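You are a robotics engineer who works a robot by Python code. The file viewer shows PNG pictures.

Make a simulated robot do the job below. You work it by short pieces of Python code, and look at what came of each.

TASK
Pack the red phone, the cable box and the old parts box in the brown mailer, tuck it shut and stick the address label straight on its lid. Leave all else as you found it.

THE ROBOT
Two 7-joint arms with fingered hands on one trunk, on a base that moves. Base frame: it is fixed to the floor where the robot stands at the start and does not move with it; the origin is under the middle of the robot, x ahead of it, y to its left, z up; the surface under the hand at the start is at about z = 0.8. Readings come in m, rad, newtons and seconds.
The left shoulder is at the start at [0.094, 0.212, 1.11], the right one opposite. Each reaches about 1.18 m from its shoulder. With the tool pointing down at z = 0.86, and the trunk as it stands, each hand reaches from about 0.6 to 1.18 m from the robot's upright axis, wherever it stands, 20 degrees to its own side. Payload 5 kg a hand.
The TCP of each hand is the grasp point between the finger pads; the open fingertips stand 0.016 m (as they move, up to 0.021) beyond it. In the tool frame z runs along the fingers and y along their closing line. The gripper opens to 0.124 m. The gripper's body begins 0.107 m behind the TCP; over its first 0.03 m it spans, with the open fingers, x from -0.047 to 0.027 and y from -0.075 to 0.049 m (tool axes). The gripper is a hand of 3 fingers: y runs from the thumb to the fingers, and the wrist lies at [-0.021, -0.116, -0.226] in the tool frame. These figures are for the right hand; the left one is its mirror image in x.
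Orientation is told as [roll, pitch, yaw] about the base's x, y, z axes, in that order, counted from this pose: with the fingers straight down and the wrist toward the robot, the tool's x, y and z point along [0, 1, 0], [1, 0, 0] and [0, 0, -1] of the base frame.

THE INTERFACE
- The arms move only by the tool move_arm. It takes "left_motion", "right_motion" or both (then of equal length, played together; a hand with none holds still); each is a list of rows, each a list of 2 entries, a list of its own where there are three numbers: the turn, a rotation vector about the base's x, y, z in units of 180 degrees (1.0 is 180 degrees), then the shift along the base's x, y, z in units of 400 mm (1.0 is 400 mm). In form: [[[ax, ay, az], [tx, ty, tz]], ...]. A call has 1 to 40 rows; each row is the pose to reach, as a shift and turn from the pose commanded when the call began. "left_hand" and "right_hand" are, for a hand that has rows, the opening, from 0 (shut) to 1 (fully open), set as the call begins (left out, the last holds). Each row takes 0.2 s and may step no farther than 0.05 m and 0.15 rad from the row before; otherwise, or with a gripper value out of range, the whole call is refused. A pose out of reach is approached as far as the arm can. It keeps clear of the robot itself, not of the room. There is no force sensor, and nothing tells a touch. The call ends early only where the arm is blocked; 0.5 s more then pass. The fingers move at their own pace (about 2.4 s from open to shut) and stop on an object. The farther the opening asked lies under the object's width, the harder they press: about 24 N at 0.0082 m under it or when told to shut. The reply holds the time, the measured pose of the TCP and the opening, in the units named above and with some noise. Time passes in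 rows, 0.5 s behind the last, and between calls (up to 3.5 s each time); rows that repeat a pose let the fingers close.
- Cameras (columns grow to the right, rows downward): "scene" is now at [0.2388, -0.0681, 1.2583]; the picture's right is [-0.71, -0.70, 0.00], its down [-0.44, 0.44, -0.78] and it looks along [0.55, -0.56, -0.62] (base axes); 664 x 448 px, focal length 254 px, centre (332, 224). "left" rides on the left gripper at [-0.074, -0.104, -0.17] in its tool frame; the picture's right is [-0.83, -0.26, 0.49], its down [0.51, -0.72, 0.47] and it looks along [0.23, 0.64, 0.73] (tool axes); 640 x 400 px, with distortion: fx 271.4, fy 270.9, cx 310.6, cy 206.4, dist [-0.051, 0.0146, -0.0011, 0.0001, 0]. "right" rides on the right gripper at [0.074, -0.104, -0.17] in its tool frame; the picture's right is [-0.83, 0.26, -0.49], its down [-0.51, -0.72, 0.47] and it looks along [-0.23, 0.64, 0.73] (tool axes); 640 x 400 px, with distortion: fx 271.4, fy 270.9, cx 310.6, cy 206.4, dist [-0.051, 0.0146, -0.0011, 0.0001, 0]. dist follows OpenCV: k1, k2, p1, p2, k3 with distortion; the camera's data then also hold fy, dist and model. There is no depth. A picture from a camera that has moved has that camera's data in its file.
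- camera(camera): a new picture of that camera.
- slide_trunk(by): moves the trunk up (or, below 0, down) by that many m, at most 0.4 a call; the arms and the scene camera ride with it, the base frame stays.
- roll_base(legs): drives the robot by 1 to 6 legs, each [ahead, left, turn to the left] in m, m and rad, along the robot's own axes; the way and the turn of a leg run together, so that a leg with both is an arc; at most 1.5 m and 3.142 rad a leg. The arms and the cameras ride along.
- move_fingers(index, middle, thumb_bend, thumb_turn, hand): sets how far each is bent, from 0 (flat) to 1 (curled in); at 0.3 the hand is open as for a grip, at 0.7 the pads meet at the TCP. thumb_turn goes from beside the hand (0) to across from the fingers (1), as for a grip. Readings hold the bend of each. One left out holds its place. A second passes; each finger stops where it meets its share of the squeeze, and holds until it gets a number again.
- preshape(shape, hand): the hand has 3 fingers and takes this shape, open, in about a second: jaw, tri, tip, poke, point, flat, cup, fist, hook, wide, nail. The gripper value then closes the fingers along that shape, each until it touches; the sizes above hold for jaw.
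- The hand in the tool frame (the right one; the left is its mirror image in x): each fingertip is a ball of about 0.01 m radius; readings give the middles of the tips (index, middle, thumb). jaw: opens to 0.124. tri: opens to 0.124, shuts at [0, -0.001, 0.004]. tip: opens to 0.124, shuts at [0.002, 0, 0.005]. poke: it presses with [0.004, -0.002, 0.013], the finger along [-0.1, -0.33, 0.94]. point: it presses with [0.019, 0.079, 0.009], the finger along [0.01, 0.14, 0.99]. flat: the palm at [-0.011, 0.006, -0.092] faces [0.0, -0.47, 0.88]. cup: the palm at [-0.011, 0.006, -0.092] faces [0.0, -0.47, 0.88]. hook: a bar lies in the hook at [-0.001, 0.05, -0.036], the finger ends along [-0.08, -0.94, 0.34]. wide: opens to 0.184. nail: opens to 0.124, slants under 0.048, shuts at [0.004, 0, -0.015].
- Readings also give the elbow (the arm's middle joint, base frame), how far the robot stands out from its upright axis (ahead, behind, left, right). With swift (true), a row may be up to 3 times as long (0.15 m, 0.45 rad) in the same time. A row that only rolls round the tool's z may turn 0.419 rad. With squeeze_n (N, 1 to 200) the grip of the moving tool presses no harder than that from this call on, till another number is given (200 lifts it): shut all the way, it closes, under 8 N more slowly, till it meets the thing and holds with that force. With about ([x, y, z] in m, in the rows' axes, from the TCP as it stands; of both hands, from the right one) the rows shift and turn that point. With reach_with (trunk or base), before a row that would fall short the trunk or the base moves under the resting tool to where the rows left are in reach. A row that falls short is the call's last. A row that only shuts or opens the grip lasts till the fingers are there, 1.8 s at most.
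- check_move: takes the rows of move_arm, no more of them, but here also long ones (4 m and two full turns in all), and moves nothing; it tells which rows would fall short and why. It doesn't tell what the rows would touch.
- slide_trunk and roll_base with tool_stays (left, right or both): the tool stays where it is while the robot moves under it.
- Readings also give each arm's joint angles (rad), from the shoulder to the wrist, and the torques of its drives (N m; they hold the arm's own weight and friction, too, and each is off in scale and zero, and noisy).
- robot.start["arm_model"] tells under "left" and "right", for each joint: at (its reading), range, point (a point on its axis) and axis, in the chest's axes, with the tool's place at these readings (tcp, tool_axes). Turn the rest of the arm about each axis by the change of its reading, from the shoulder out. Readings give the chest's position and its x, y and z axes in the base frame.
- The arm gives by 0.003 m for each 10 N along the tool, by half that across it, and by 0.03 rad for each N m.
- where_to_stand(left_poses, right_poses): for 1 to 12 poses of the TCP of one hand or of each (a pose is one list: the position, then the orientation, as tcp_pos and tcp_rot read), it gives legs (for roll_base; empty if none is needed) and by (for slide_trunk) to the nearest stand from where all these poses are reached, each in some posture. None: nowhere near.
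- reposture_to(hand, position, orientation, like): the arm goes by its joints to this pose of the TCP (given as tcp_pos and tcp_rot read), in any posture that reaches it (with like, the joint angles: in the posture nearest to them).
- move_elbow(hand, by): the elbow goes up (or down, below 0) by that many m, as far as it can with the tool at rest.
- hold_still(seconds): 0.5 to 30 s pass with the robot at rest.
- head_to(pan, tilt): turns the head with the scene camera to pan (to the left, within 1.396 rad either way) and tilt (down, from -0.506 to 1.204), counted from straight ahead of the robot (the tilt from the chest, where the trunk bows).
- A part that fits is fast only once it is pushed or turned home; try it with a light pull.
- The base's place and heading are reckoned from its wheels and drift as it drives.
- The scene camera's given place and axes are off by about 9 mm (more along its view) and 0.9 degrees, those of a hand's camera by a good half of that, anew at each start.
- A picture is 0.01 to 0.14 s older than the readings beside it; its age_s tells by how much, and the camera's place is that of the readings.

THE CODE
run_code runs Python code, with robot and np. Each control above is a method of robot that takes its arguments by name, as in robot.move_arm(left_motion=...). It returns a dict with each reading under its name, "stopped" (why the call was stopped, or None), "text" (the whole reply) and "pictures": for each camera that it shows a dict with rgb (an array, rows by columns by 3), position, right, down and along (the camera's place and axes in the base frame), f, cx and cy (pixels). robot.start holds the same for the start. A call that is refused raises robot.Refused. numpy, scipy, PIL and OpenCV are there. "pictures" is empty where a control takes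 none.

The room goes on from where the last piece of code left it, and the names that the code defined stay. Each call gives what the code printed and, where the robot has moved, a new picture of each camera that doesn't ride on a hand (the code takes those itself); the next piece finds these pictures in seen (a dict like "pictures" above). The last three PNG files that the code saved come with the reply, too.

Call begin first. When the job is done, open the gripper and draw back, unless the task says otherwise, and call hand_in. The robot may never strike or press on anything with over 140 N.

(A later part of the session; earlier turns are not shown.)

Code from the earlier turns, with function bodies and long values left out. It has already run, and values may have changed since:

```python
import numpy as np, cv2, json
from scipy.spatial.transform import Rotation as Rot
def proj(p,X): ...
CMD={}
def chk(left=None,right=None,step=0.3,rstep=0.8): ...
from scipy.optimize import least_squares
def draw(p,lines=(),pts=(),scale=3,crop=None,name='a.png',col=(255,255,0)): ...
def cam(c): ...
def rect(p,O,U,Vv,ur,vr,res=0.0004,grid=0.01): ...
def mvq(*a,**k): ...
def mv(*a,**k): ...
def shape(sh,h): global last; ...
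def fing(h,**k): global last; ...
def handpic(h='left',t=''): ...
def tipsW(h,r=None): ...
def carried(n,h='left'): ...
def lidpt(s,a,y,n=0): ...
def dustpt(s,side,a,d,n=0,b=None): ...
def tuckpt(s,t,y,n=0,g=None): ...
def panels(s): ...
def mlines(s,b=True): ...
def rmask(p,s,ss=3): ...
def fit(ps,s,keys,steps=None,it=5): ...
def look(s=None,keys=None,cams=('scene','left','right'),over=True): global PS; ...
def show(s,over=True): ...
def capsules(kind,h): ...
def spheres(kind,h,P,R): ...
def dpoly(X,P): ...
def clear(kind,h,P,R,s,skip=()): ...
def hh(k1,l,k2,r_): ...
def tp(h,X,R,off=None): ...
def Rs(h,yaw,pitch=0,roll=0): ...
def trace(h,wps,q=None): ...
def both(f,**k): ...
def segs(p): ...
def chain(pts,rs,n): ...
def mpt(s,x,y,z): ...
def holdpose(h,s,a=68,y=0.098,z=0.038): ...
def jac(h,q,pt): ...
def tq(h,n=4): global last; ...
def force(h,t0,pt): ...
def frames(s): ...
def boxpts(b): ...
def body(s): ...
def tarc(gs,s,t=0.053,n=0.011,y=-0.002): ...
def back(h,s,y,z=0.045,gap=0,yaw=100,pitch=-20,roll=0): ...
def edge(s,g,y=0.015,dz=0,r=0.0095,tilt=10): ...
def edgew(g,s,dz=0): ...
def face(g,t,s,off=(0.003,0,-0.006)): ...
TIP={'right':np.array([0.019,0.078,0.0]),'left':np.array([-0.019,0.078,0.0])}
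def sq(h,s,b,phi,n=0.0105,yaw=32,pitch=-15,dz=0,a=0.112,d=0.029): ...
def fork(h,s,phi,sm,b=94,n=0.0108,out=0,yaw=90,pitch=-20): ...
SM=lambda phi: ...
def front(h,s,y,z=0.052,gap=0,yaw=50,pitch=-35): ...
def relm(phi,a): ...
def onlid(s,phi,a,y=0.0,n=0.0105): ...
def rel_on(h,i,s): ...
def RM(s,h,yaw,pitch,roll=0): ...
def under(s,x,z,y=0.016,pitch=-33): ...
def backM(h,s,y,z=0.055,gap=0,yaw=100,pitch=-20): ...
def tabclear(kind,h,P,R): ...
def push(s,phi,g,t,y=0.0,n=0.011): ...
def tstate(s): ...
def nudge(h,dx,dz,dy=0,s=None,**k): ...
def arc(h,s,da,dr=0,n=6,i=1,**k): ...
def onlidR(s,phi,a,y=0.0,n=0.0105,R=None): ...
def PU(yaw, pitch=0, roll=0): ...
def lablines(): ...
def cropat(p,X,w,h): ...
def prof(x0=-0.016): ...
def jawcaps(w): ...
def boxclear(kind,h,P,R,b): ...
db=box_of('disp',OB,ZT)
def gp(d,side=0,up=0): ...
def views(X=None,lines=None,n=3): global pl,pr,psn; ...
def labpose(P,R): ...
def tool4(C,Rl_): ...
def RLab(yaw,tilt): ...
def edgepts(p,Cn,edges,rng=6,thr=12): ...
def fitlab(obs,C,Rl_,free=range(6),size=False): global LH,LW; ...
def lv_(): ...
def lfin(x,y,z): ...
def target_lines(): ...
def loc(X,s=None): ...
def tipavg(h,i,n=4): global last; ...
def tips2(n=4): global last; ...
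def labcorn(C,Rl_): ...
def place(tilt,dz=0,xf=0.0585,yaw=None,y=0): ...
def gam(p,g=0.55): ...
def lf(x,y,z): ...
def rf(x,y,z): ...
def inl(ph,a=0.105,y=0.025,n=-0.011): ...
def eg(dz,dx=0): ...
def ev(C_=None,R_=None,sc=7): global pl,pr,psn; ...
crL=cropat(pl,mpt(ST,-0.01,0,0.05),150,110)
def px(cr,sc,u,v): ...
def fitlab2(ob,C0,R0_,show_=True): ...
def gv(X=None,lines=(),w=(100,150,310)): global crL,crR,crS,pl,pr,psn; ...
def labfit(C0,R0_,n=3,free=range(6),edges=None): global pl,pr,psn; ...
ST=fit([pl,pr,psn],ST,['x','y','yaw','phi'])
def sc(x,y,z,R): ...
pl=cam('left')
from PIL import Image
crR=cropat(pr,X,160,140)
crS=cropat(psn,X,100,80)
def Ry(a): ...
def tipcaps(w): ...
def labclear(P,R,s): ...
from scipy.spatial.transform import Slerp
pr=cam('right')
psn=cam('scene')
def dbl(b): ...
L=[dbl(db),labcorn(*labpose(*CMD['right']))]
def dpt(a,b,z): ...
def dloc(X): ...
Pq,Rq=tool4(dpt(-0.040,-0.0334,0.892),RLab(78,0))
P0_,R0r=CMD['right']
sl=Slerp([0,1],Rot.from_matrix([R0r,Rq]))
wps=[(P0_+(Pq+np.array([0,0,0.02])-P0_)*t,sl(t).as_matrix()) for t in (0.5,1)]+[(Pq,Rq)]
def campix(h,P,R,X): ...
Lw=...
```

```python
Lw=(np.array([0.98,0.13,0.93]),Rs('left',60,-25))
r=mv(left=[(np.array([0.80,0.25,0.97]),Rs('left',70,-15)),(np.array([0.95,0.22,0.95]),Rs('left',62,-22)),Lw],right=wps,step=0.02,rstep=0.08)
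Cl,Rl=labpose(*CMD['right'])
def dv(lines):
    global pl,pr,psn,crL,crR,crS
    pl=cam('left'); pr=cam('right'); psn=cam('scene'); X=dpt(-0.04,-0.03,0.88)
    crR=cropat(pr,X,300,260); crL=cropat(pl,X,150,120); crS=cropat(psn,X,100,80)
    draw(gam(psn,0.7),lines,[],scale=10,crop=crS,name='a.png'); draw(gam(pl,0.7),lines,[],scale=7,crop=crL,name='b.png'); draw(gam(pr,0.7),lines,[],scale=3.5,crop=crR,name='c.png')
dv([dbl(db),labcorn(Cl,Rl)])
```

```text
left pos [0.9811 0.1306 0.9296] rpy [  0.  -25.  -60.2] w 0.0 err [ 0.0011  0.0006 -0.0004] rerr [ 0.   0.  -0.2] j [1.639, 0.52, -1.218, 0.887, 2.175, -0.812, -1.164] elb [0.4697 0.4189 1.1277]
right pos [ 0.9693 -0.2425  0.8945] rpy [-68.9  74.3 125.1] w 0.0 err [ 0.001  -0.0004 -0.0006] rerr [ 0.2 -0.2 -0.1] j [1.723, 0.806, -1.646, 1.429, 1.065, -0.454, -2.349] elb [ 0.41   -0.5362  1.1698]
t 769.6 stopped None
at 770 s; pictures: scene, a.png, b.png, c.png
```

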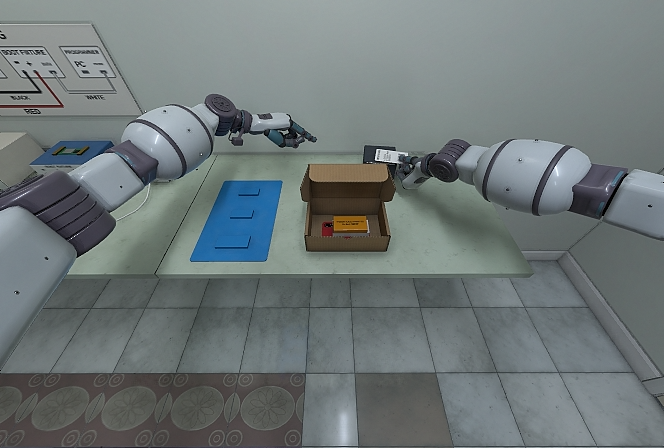

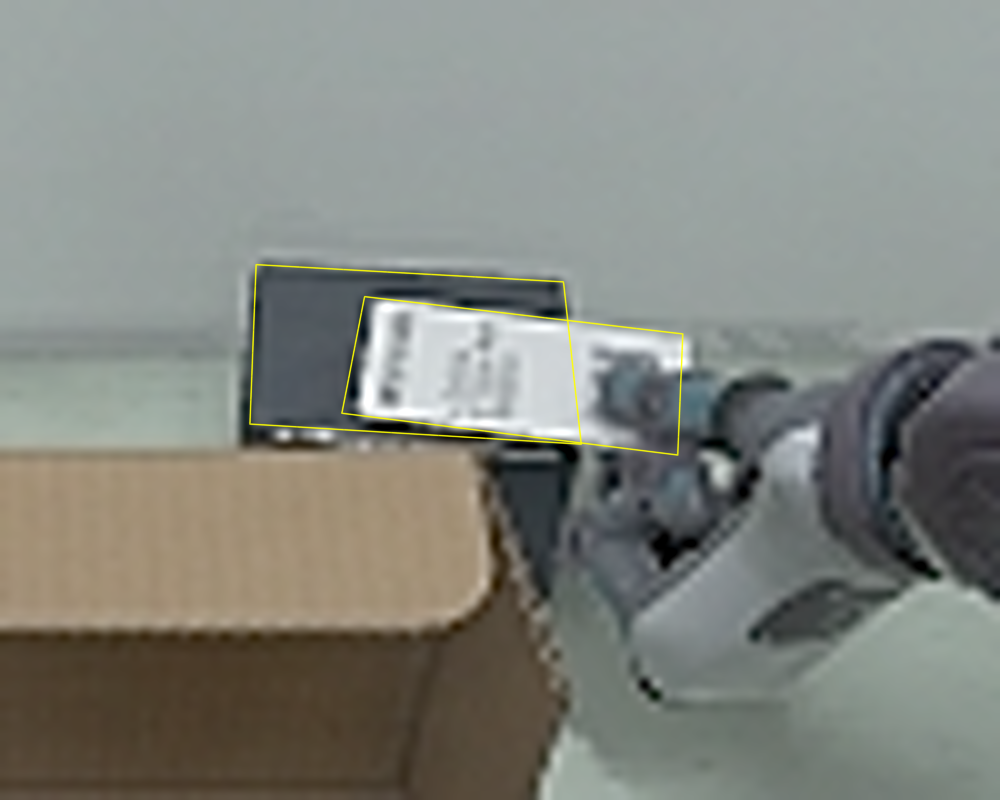

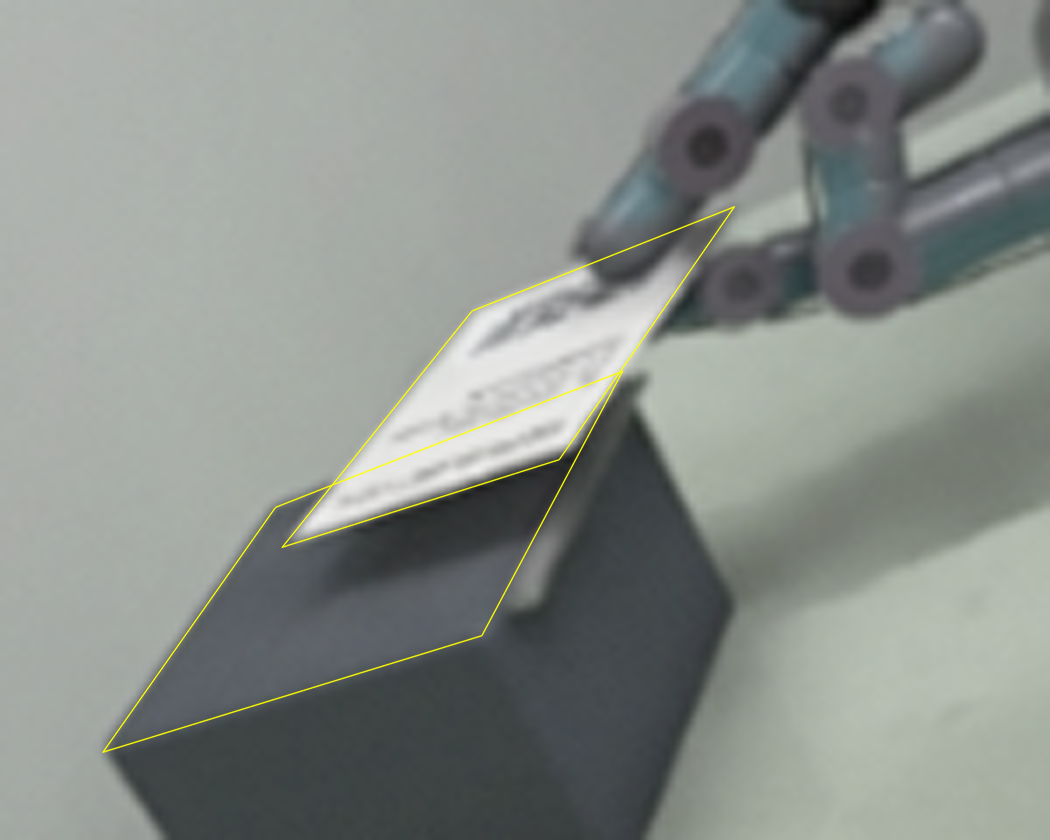

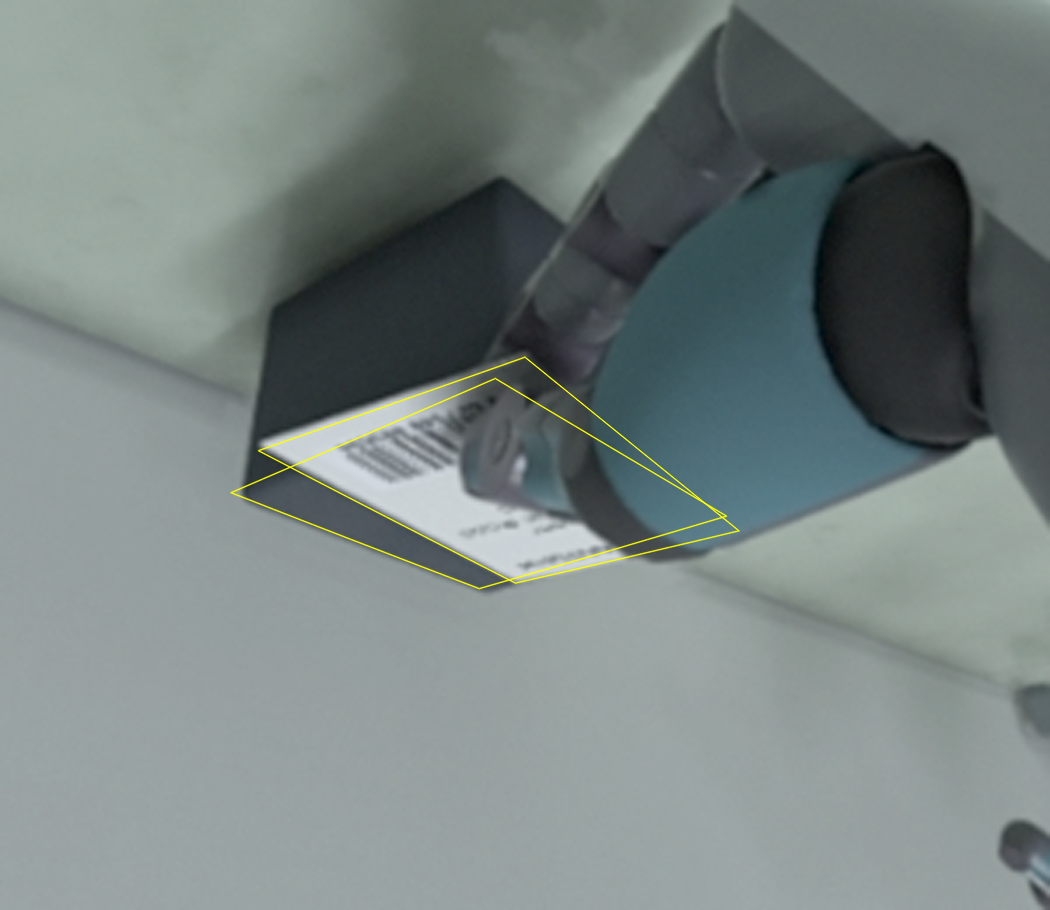

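```python
Cl,Rl=labfit(Cl,Rl,n=2,edges=dict(right=[(3,(0.3,0.9)),(0,(0.1,0.9)),(1,(0.05,0.3))],left=[(0,(0.05,0.95)),(1,(0.05,0.95)),(2,(0.05,0.6)),(3,(0.7,0.95))],scene=[(0,(0.05,0.9)),(1,(0.1,0.9)),(2,(0.1,0.6))]))
print('dloc',dloc(Cl),[dloc(c).tolist() for c in labcorn(Cl,Rl)[:4]],'tip',dloc(tipsW('right')[0]),(tipsW('right')[0]-Cl)@Rl)
ea=dpt(1,0,0)-dpt(0,0,0); eb=dpt(0,1,0)-dpt(0,0,0)
ims=[rect(gam(p,0.6),dpt(0,0,0.873),-eb,ea,(-0.08,0.11),(-0.10,0.08),res=0.0004) for p in (pl,psn,pr)]
Image.fromarray(np.hstack(ims)).save('a.png')
ob=[]
def hit(p,u,z):
    s_=least_squares(lambda x: proj(p,np.array([x[0],x[1],z]))[0]-u,[1.0,-0.18]); return np.r_[s_.x,z]
for u in [(510,607),(540,608),(645,375),(620,372),(483,636),(104,752)]:
    print(u,dloc(hit(pl,px(crL,7,*u),0.873)),dloc(hit(pl,px(crL,7,*u),0.870)))
print('bottom corner',dloc(hit(pl,px(crL,7,735,603),0.80)),dloc(hit(pr,px(crR,3.5,501,177),0.80)),dloc(hit(pr,px(crR,3.5,273,308),0.80)))
```

```text
d mm [-1.8  1.5  0.1] deg [ 0.47 -0.5   0.16] rms 0.3 106
d mm [-0. -0.  0.] deg [ 0.02 -0.    0.07] rms 0.29 106
[ 0.2734 -0.1684  0.0922] [78.2 -0.5  0.5] [[0.2985, -0.2332, 0.0913], [0.323, -0.1199, 0.0923], [0.2483, -0.1036, 0.093], [0.2237, -0.217, 0.092]]
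dloc [-0.0417 -0.0351  0.8922] [[-0.0098, -0.0968, 0.8913], [0.0026, 0.0185, 0.8923], [-0.0735, 0.0267, 0.893], [-0.0859, -0.0887, 0.892]] tip [-0.0641 -0.068   0.8842] [-0.0352  0.0187 -0.0078]
(510, 607) [-0.0573  0.0498  0.873 ] [-0.0537  0.0436  0.87  ]
(540, 608) [-0.0658  0.0546  0.873 ] [-0.0625  0.0484  0.87  ]
(645, 375) [-0.0617 -0.0517  0.873 ] [-0.0582 -0.0598  0.87  ]
(620, 372) [-0.0528 -0.0601  0.873 ] [-0.0492 -0.0683  0.87  ]
(483, 636) [-0.0539  0.0593  0.873 ] [-0.0503  0.0532  0.87  ]
(104, 752) [0.0537 0.0591 0.873 ] [0.0593 0.053  0.87  ]
bottom corner [-0.0518 -0.0632  0.8   ] [-0.0529 -0.0543  0.8   ] [ 0.0546 -0.0541  0.8   ]
at 770 s; pictures: a.png
```

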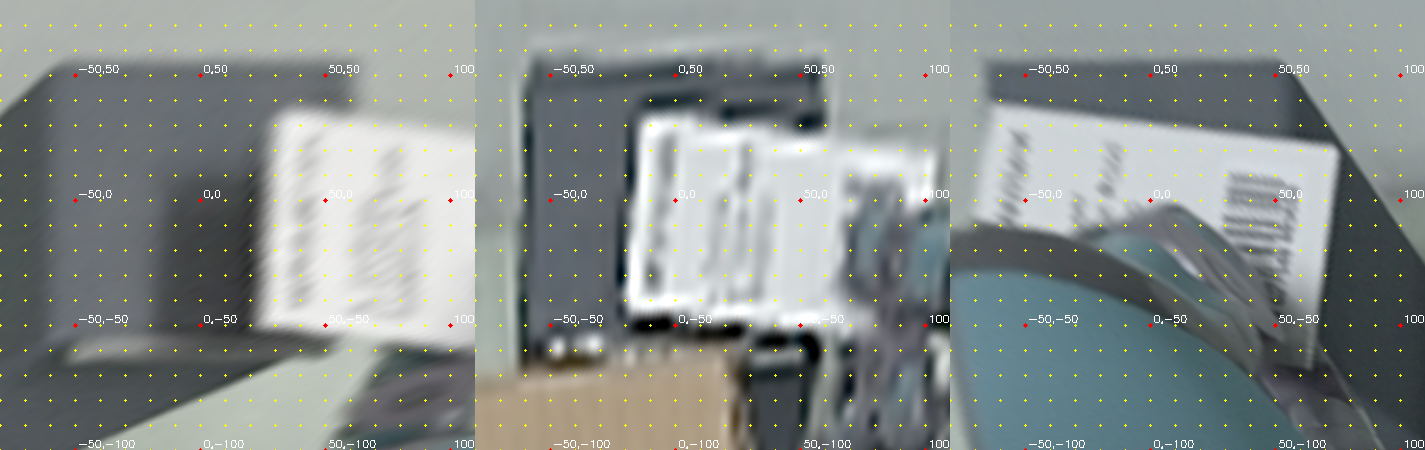

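```python
Pm,Rm=CMD['right']; GT=Rm.T@(Cl-Pm); GR=Rm.T@Rl
dy=np.degrees(db[2])+90
wps=[tool4(dpt(-0.044,-0.039,0.889),RLab(dy-1,0)),tool4(dpt(-0.044,-0.039,0.877),RLab(dy-1,0))]
for w in wps: print(clear('tip','right',*w,ST),tabclear('tip','right',*w),boxclear('tip','right',*w,db))
trace('right',wps)
r=mv(right=wps,step=0.004,rstep=0.03)
Cl,Rl=labpose(*CMD['right'])
EDG=dict(right=[(3,(0.3,0.9)),(0,(0.1,0.9)),(1,(0.05,0.3))],left=[(0,(0.05,0.95)),(1,(0.05,0.95)),(2,(0.05,0.6)),(3,(0.7,0.95))],scene=[(0,(0.05,0.9)),(1,(0.1,0.9))])
Cl,Rl=labfit(Cl,Rl,n=2,edges=EDG)
print('dloc',dloc(Cl),[dloc(c).tolist() for c in labcorn(Cl,Rl)[:4]],'tip',dloc(tipsW('right')[0]))
dv([dbl(db),labcorn(Cl,Rl)])
```

```text
{} (43, 'idx0') (9, 'idx2')
{} (31, 'idx0') (7, 'idx2')
right [ 1.73  0.82 -1.66  1.4   1.3  -0.41 -2.65] marg 0.35 0.0 0.0
right [ 1.72  0.81 -1.66  1.38  1.3  -0.4  -2.66] marg 0.35 0.0 0.0
right pos [ 0.9689 -0.2474  0.8799] rpy [-67.2  74.9 132.3] w 0.0 err [ 0.0004  0.001  -0.0001] rerr [-0.1  0.2  0.3] j [1.738, 0.808, -1.7, 1.375, 1.316, -0.384, -2.653] elb [ 0.4114 -0.536   1.1706]
t 771.4 stopped None
d mm [ 1.2 -1.1  0.1] deg [-0.5   0.07  0.82] rms 0.46 96
d mm [0. 0. 0.] deg [ 0.04 -0.02  0.06] rms 0.46 96
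[ 0.2718 -0.171   0.0771] [84.3  0.1 -0.5] [[0.3036, -0.2328, 0.0775], [0.3161, -0.1175, 0.0774], [0.2401, -0.1092, 0.0768], [0.2275, -0.2246, 0.0769]]
dloc [-0.0429 -0.0378  0.8771] [[-0.0048, -0.0959, 0.8775], [-0.0046, 0.0201, 0.8774], [-0.0811, 0.0202, 0.8768], [-0.0813, -0.0958, 0.8769]] tip [-0.0641 -0.0727  0.8696]
at 771 s; pictures: scene, a.png, b.png, c.png
```

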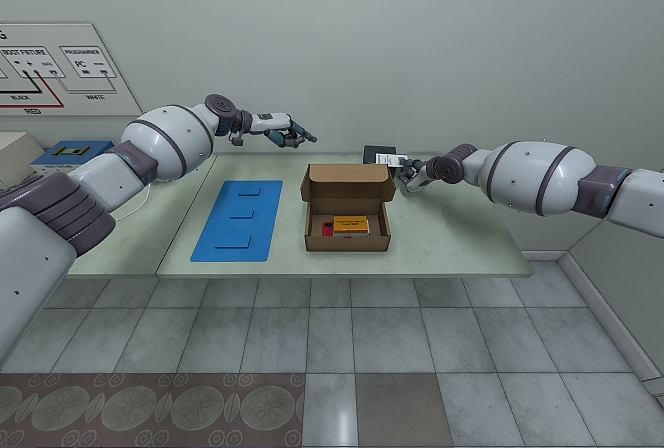

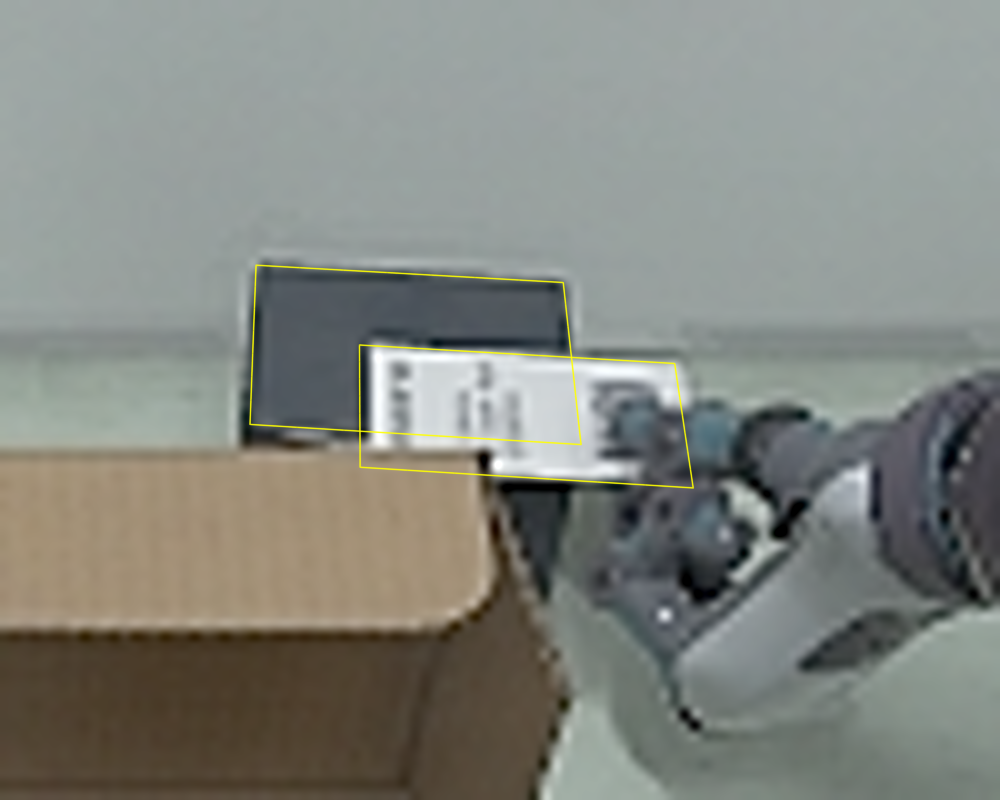

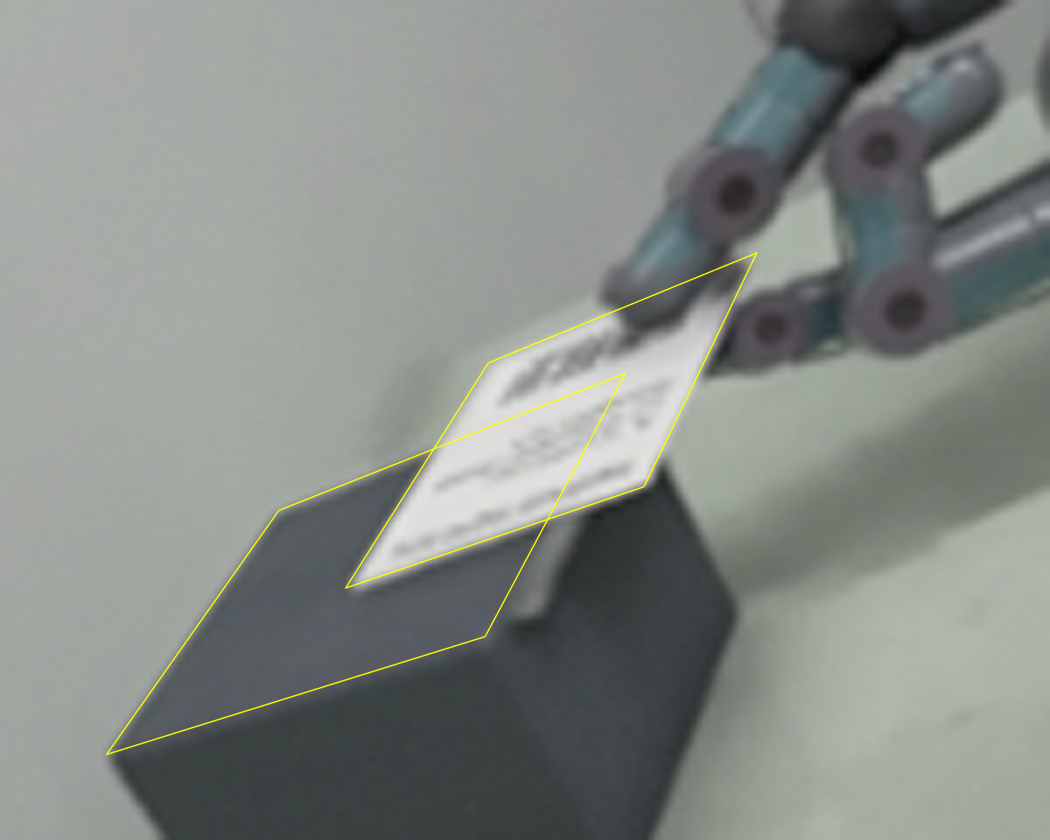

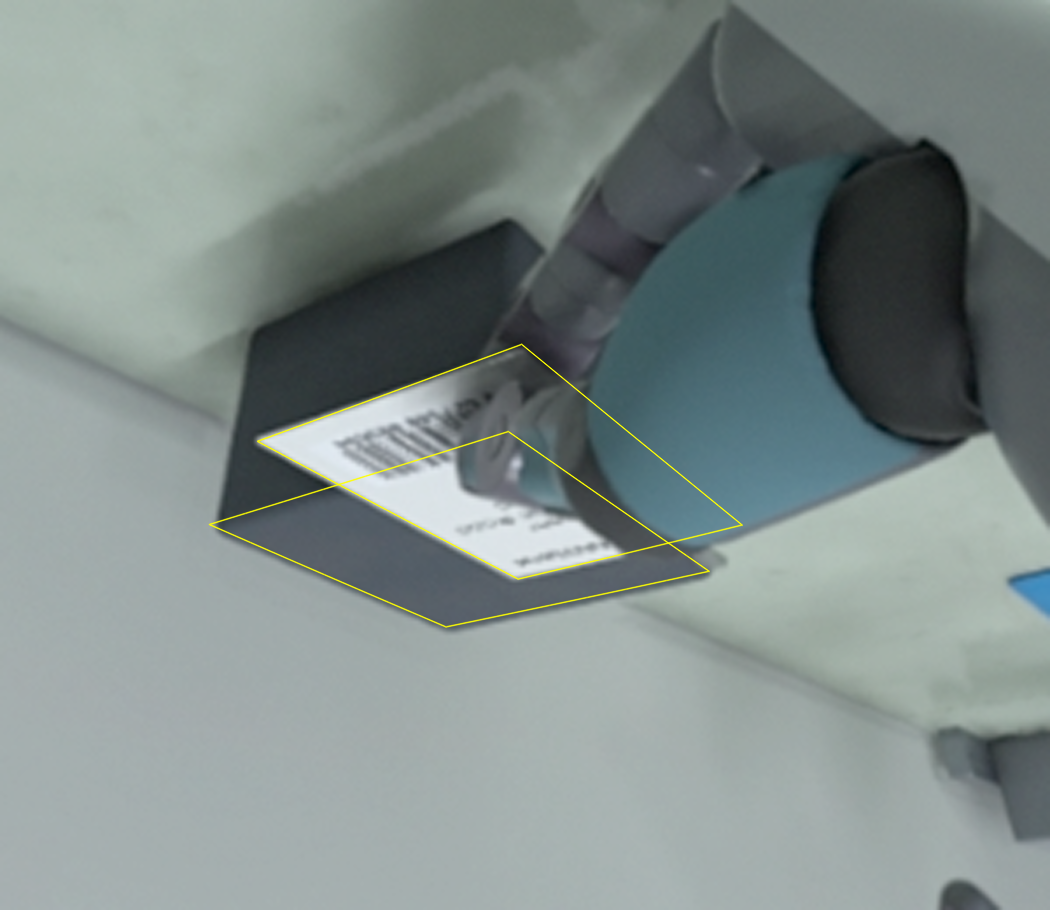

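```python
P0_,R0r=CMD['right']
r=mv(right=(P0_+np.array([0,0,-0.002]),R0r),step=0.001)
r=mv(right=CMD['right'],rh=0.17,hold=5)
Cl,Rl=labfit(Cl+np.array([0,0,-0.003]),Rl,n=2,edges=EDG)
print('dloc',dloc(Cl),[dloc(c).tolist() for c in labcorn(Cl,Rl)[:4]],'tip',dloc(tipsW('right')[0]),dloc(tipsW('right')[2]))
dv([dbl(db),labcorn(Cl,Rl)])
```

```text
right pos [ 0.9697 -0.2491  0.88  ] rpy [-67.1  74.9 132.3] w 0.0 err [ 0.0012 -0.0007  0.002 ] rerr [-0.1  0.2  0.2] j [1.738, 0.806, -1.7, 1.375, 1.316, -0.382, -2.653] elb [ 0.4108 -0.5334  1.1738]
t 771.9 stopped None
right pos [ 0.9697 -0.2492  0.8798] rpy [-67.1  74.9 132.3] w 0.021 err [ 0.0012 -0.0008  0.0018] rerr [-0.1  0.2  0.2] j [1.737, 0.806, -1.7, 1.374, 1.316, -0.382, -2.653] elb [ 0.4108 -0.5334  1.1738]
t 774.3 stopped None
d mm [0.6 0.  0.7] deg [-0.9  -0.14  0.73] rms 0.65 83
d mm [-0.  0.  0.] deg [-0.07 -0.05  0.1 ] rms 0.64 83
[ 0.2718 -0.1704  0.0749] [85.1 -0.1 -1.4] [[0.3045, -0.2317, 0.0757], [0.3154, -0.1163, 0.0759], [0.2392, -0.1091, 0.074], [0.2283, -0.2246, 0.0738]]
dloc [-0.043  -0.0372  0.8749] [[-0.004, -0.0947, 0.8757], [-0.0054, 0.0212, 0.8759], [-0.0819, 0.0203, 0.874], [-0.0805, -0.0957, 0.8738]] tip [-0.0649 -0.0721  0.86  ] [-0.0598 -0.0777  0.8998]
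at 774 s; pictures: scene, a.png, b.png, c.png
```

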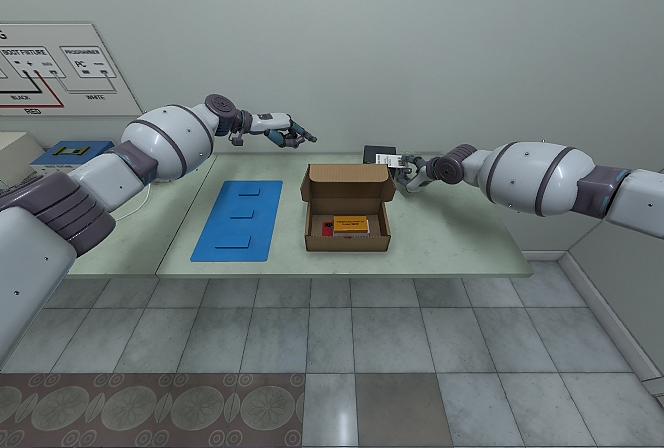

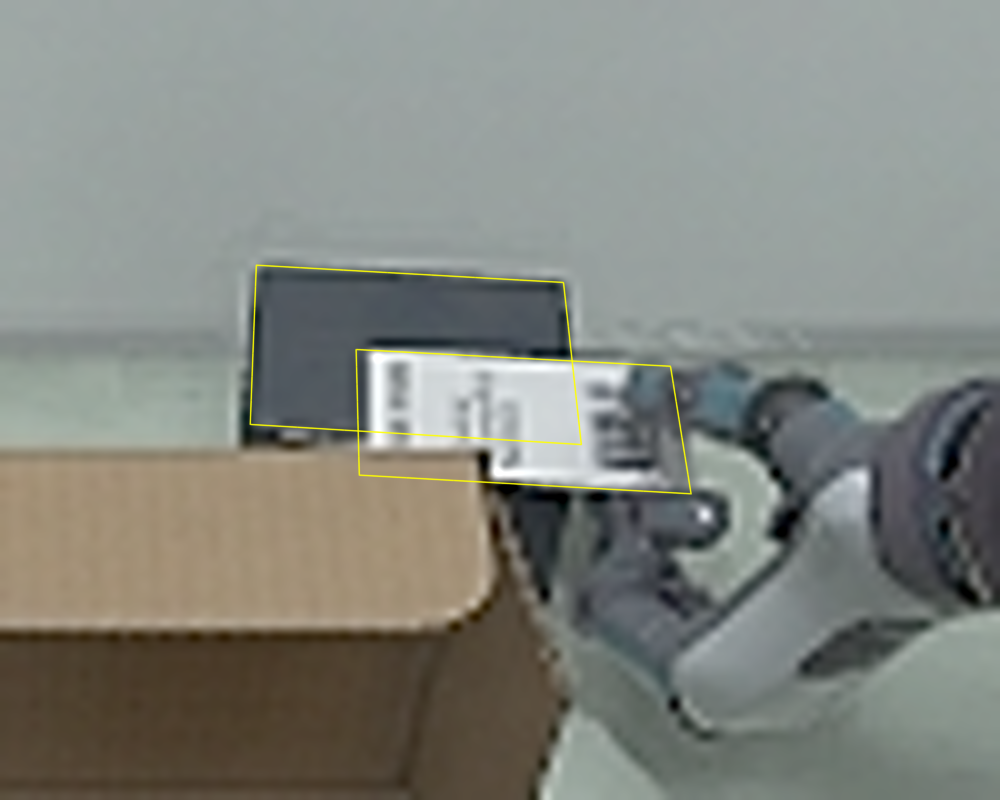

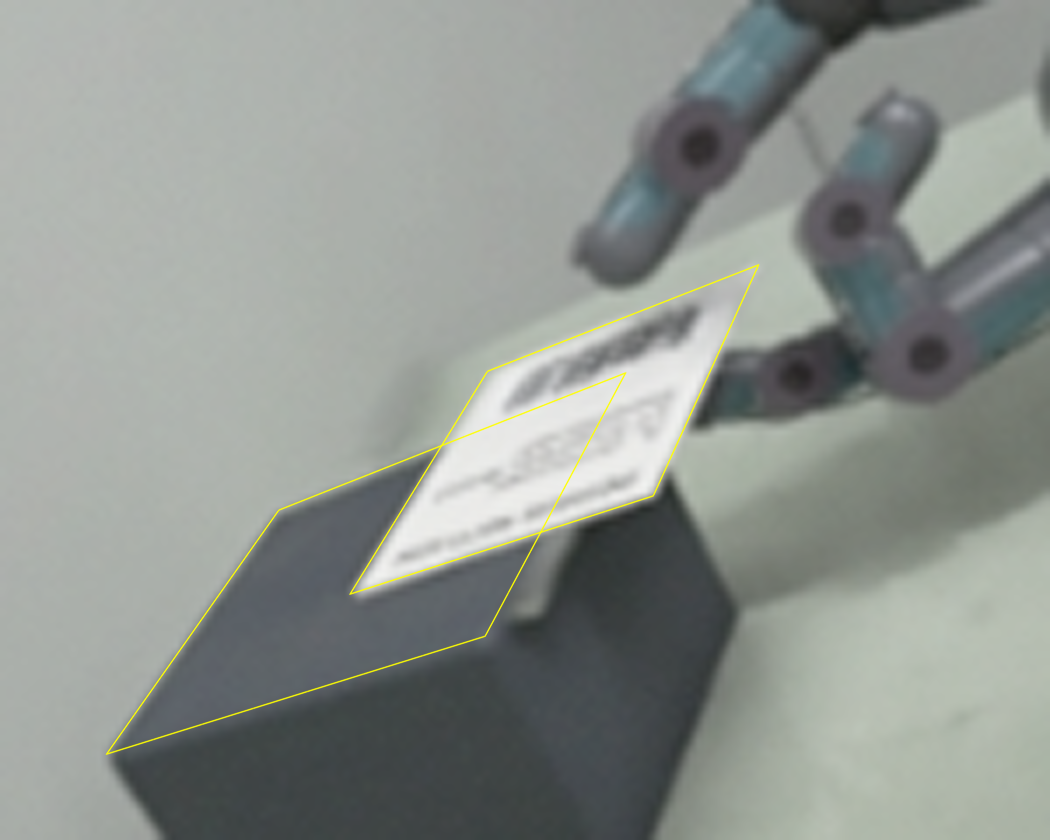

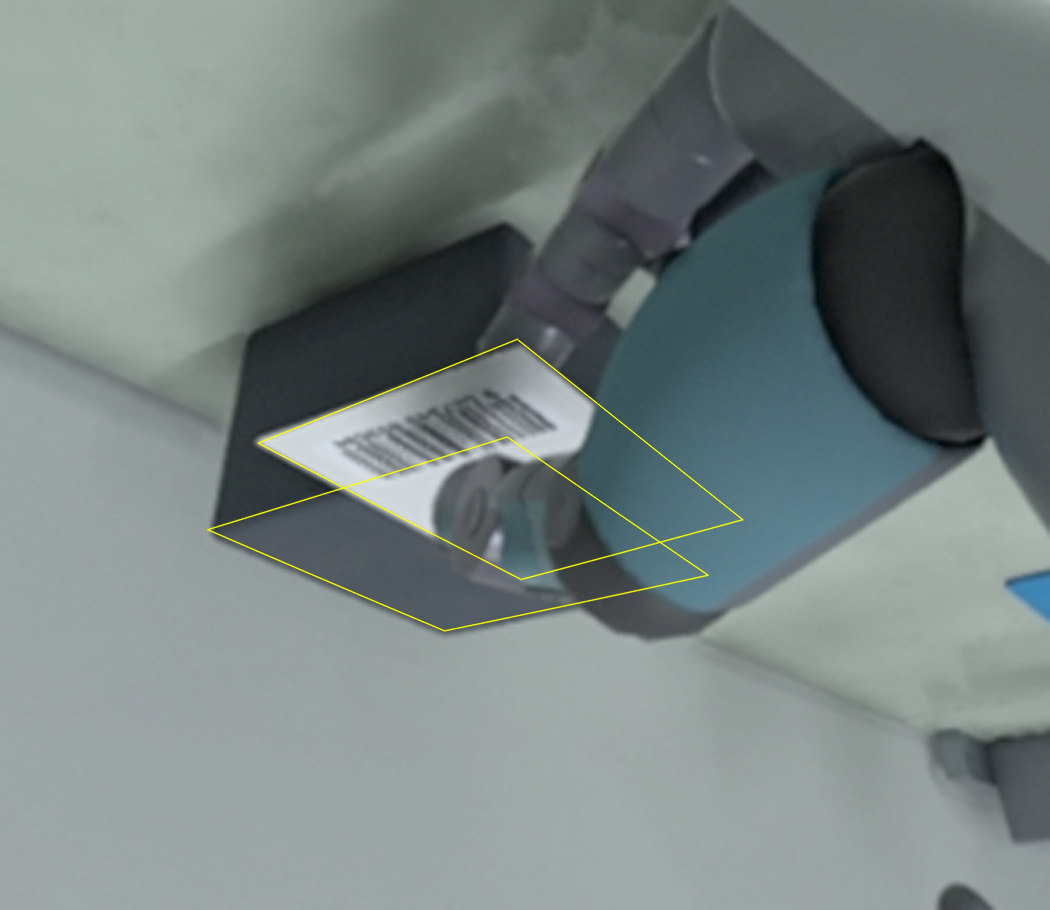

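```python
P0_,R0r=CMD['right']
wps=[(P0_+np.array([-0.003,-0.002,-0.004]),R0r),(P0_+np.array([-0.045,-0.022,-0.004]),R0r),(P0_+np.array([-0.08,-0.05,0.03]),R0r)]
r=mv(right=wps,step=0.008)
Cl,Rl=labfit(Cl,Rl,n=2,edges=dict(left=[(e,(0.05,0.95)) for e in range(4)],right=[(3,(0.1,0.9)),(0,(0.1,0.6))],scene=[(0,(0.05,0.9)),(3,(0.1,0.9))]))
print('dloc',dloc(Cl),[dloc(c).tolist() for c in labcorn(Cl,Rl)[:4]])
LPARK=(Cl.copy(),Rl.copy())
dv([dbl(db),labcorn(Cl,Rl)])
```

```text
right pos [ 0.8889 -0.2982  0.9076] rpy [-66.9  75.1 132.4] w 0.021 err [ 0.0004  0.0001 -0.0004] rerr [-0.2  0.2  0. ] j [1.752, 1.021, -1.696, 1.635, 1.194, -0.41, -2.543] elb [ 0.3398 -0.6043  1.1944]
t 777.7 stopped None
d mm [-0.5  0.7 -0.3] deg [ 0.99  0.44 -1.32] rms 0.27 86
d mm [-0.1 -0.  -0. ] deg [-0.01  0.04 -0.12] rms 0.26 86
[ 0.2711 -0.1709  0.0745] [83.6  0.3 -0.5] [[0.3022, -0.2331, 0.0752], [0.316, -0.1179, 0.0745], [0.24, -0.1088, 0.0739], [0.2262, -0.224, 0.0746]]
dloc [-0.0436 -0.0378  0.8745] [[-0.0061, -0.0963, 0.8752], [-0.0047, 0.0197, 0.8745], [-0.0812, 0.0207, 0.8739], [-0.0826, -0.0953, 0.8746]]
at 778 s; pictures: scene, a.png, b.png, c.png
```

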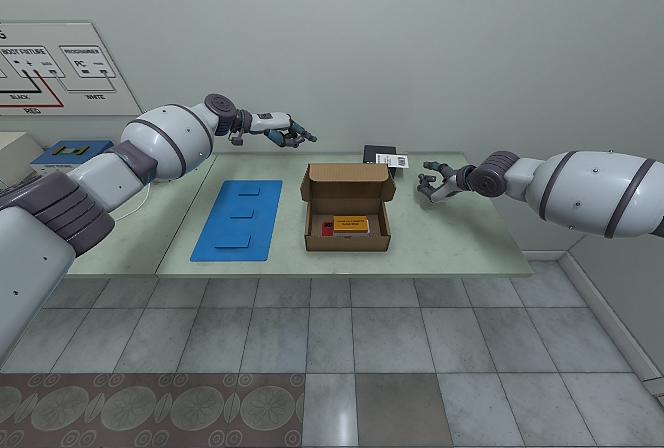

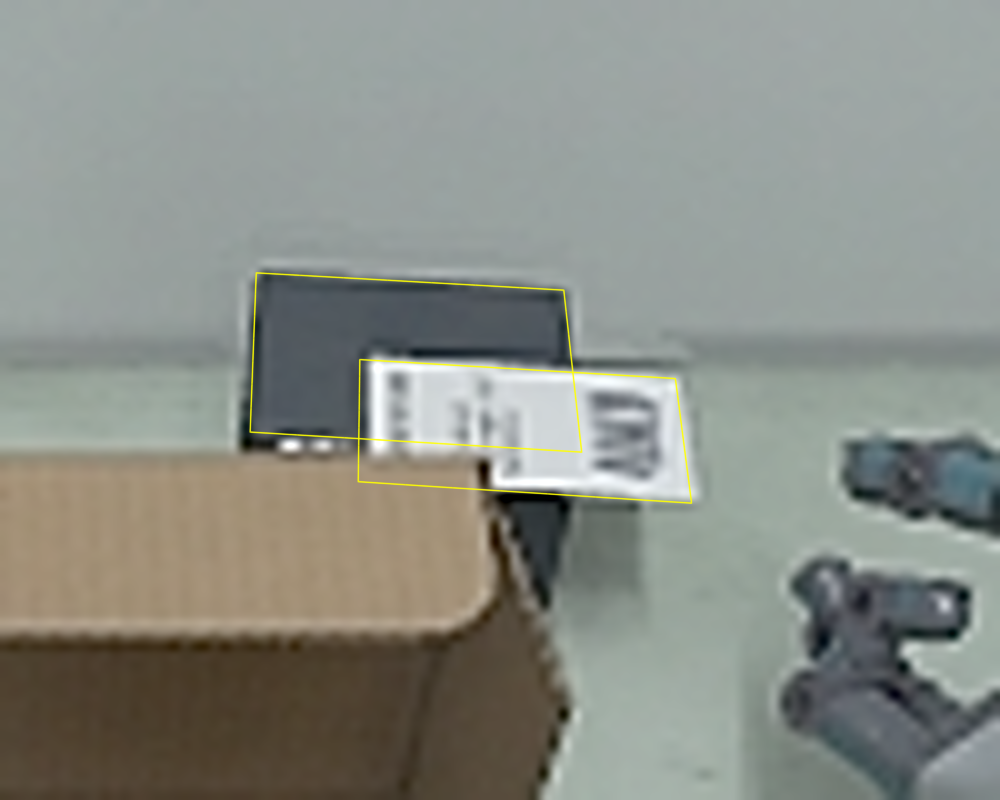

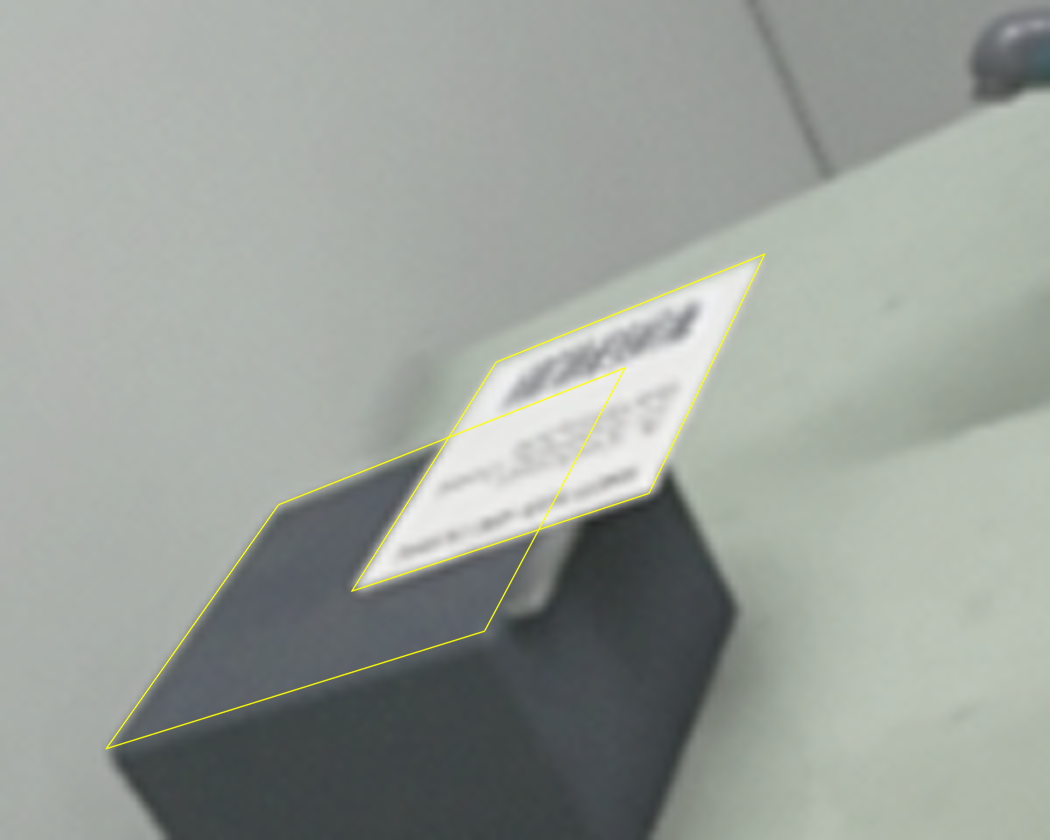

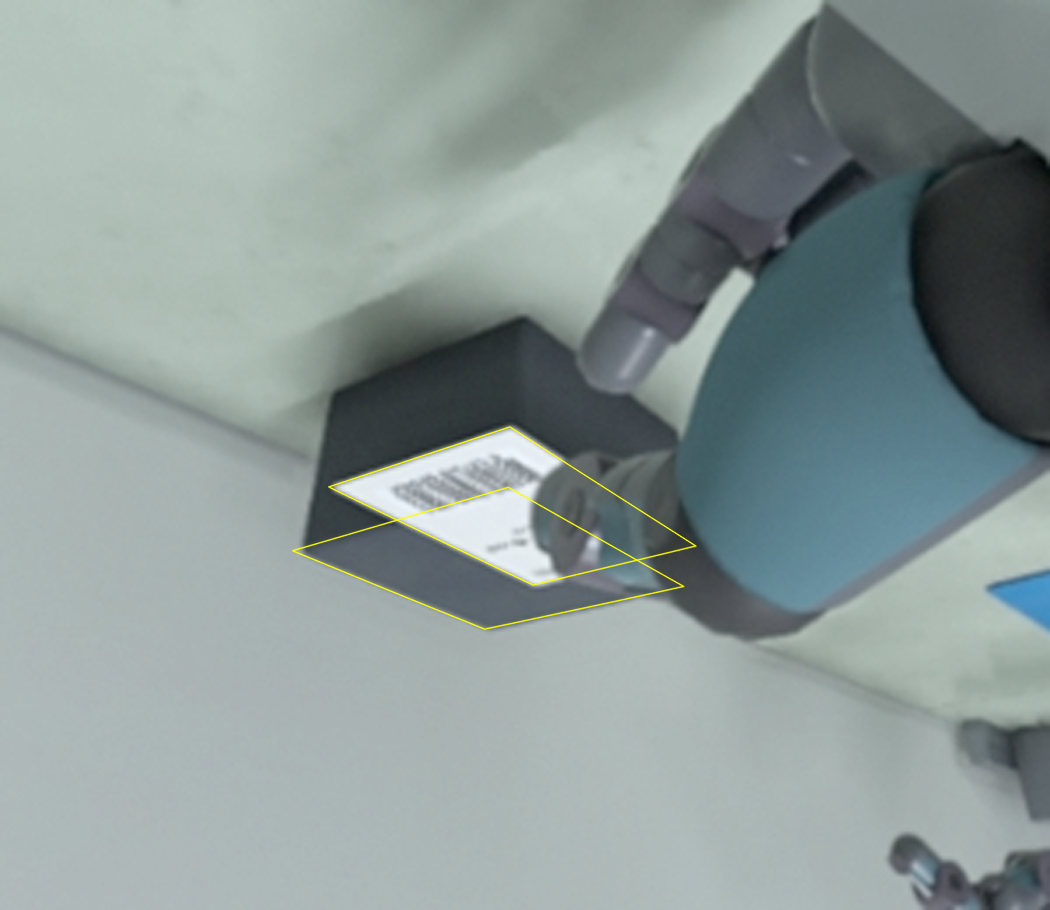

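```python
import linecache
srcs={}
for i in range(1,200):
    L=linecache.getlines('code%d'%i)
    if L: srcs[i]=''.join(L)
print(len(srcs),min(srcs),max(srcs))
for i,s in srcs.items():
    if i<175 and ('dustpt' in s or 'dust' in s.lower()): print(i,len(s),end='; ')
print()
for i,s in srcs.items():
    if i<175 and ('push(' in s or 'onlidR' in s): print(i,len(s),end='; ')
```

```text
190 1 190
32 4155; 33 3336; 34 472; 35 223; 36 469; 40 409; 44 606; 60 538; 134 490; 135 779; 
90 791; 91 280; 96 534; 97 271; 98 299; 99 437;
at 778 s; pictures: none, as the robot has not moved
```

```python
P0_,R0r=CMD['right']
wr=[(np.array([0.80,-0.35,0.98]),PU(10,25)),(np.array([0.76,-0.37,1.0]),Rs('right',140,20)),(np.array([0.75,-0.37,1.0]),Rs('right',110,-5)),tp('right',mpt(ST,0.03,-0.225,0.18),Rs('right',88,-20))]
wl=[(np.array([0.95,0.22,0.96]),Rs('left',62,-22)),(np.array([0.87,0.27,0.99]),Rs('left',70,-20)),(np.array([0.80,0.28,0.99]),Rs('left',80,-20)),tp('left',mpt(ST,0.03,0.225,0.18),Rs('left',88,-20))]
trace('right',wr); trace('left',wl)
for a,b in zip(wl,wr): print(b[0].round(3),clear('fork','left',*a,ST),clear('fork','right',*b,ST),tabclear('fork','right',*b))
chk(left=wl,right=wr)
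```

```text
right [ 1.97  1.13 -1.72  1.88  1.19 -1.01 -2.44] marg 0.57 0.0 0.0
right [ 2.03  0.89 -1.66  1.4   1.88 -1.62 -1.93] marg 0.39 0.0 0.0
right [ 1.92  0.93 -1.56  1.2   2.28 -1.57 -1.67] marg 0.44 0.0 0.0
right [ 1.76  0.98 -1.49  1.2   2.51 -1.26 -1.57] marg 0.36 0.0 0.0
left [ 1.67  0.66 -1.22  0.95  2.18 -0.94 -1.16] marg 0.68 0.0 0.0
left [ 1.67  0.83 -1.21  1.16  2.21 -1.06 -1.18] marg 0.65 0.0 0.0
left [ 1.63  0.93 -1.19  1.29  2.27 -1.17 -1.28] marg 0.59 0.0 0.0
left [ 1.58  0.91 -1.2   1.32  2.28 -1.22 -1.37] marg 0.58 0.0 0.0
[ 0.8  -0.35  0.98] {} {} (67, 'mid2')
[ 0.76 -0.37  1.  ] {} {} (163, 'mid2')
[ 0.75 -0.37  1.  ] {} {} (197, 'idx2')
[ 0.772 -0.343  0.953] {} {} (170, 'idx2')
every row is in reach
left fingertips at the last pose, as now bent (base frame): [[0.545, -0.59, 0.973], [0.598, -0.498, 1.014], [0.55, -0.545, 0.995]]
right fingertips at the last pose, as now bent (base frame): [[0.435, -1.086, 0.955], [0.435, -1.133, 1.004], [0.425, -1.124, 0.943]]
at 778 s; pictures: scene
```

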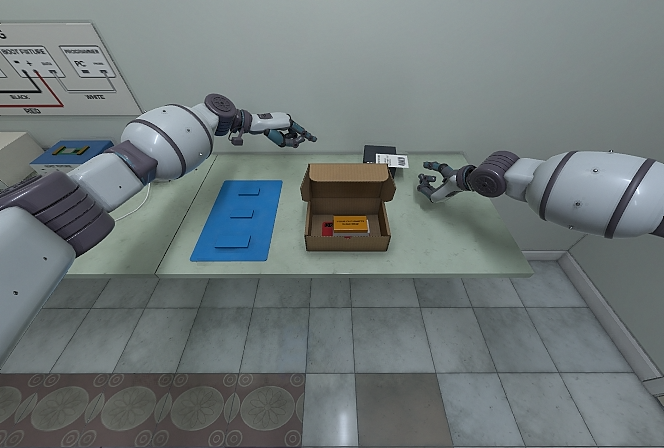

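```python
r=mv(left=wl,right=wr,step=0.035,rstep=0.12,squeeze_n=200)
shape('point','left'); shape('point','right')
fing('left',middle=0.05); fing('right',middle=0.05)
for i in range(3):
    last=robot.hold_still(seconds=2); print(last['left_fingertips'],last['right_fingertips'])
ST=look(ST,['x','y','yaw','phi','bL','bR','g'])
```

```text
left pos [0.7692 0.2544 0.9525] rpy [  0.3 -19.9 -88.1] w 0.0 err [ 0.0006 -0.     -0.0008] rerr [ 0.1 -0.3 -0. ] j [1.58, 0.911, -1.201, 1.328, 2.281, -1.216, -1.375] elb [0.3566 0.5645 1.1485]
right pos [ 0.7717 -0.3432  0.9536] rpy [  0.2 -20.   87.7] w 0.021 err [-0.0005  0.0002  0.0003] rerr [ 0.   0.2 -0.3] j [1.749, 0.984, -1.475, 1.203, 2.496, -1.267, -1.559] elb [ 0.3531 -0.5941  1.1989]
t 783.1 stopped None
[0.28, 0.84, 0.99, 0.87] [[-0.0175, 0.0732, 0.0032], [0.014, -0.0016, -0.0377], [-0.0229, 0.0368, -0.0322]] None
[0.28, 0.85, 0.99, 0.86] [[0.0187, 0.0778, -0.0002], [-0.0137, -0.0002, -0.0399], [0.023, 0.0374, -0.0312]] None
[[-0.0185, 0.0719, 0.0027], [0.0153, 0.0953, -0.0058], [-0.0229, 0.0368, -0.0322]] [[0.0187, 0.0778, -0.0002], [-0.0152, 0.0643, -0.0071], [0.023, 0.0374, -0.0312]]
[[-0.0178, 0.0733, 0.0031], [0.015, 0.123, -0.0154], [-0.0229, 0.0368, -0.0322]] [[0.0187, 0.0778, -0.0002], [-0.0143, 0.106, -0.0078], [0.023, 0.0374, -0.0312]]
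[[-0.0178, 0.0733, 0.0031], [0.015, 0.123, -0.0154], [-0.0229, 0.0368, -0.0322]] [[0.0187, 0.0778, -0.0002], [-0.0151, 0.1219, -0.0165], [0.023, 0.0374, -0.0312]]
{'x': 0.722, 'y': -0.0447, 'yaw': 0.8438, 'phi': 83.25, 'bL': 72.125, 'bR': 74.0, 'g': 86.875, 'tilt': 0.0} 280
at 794 s; pictures: scene, a.png, b.png, c.png
```

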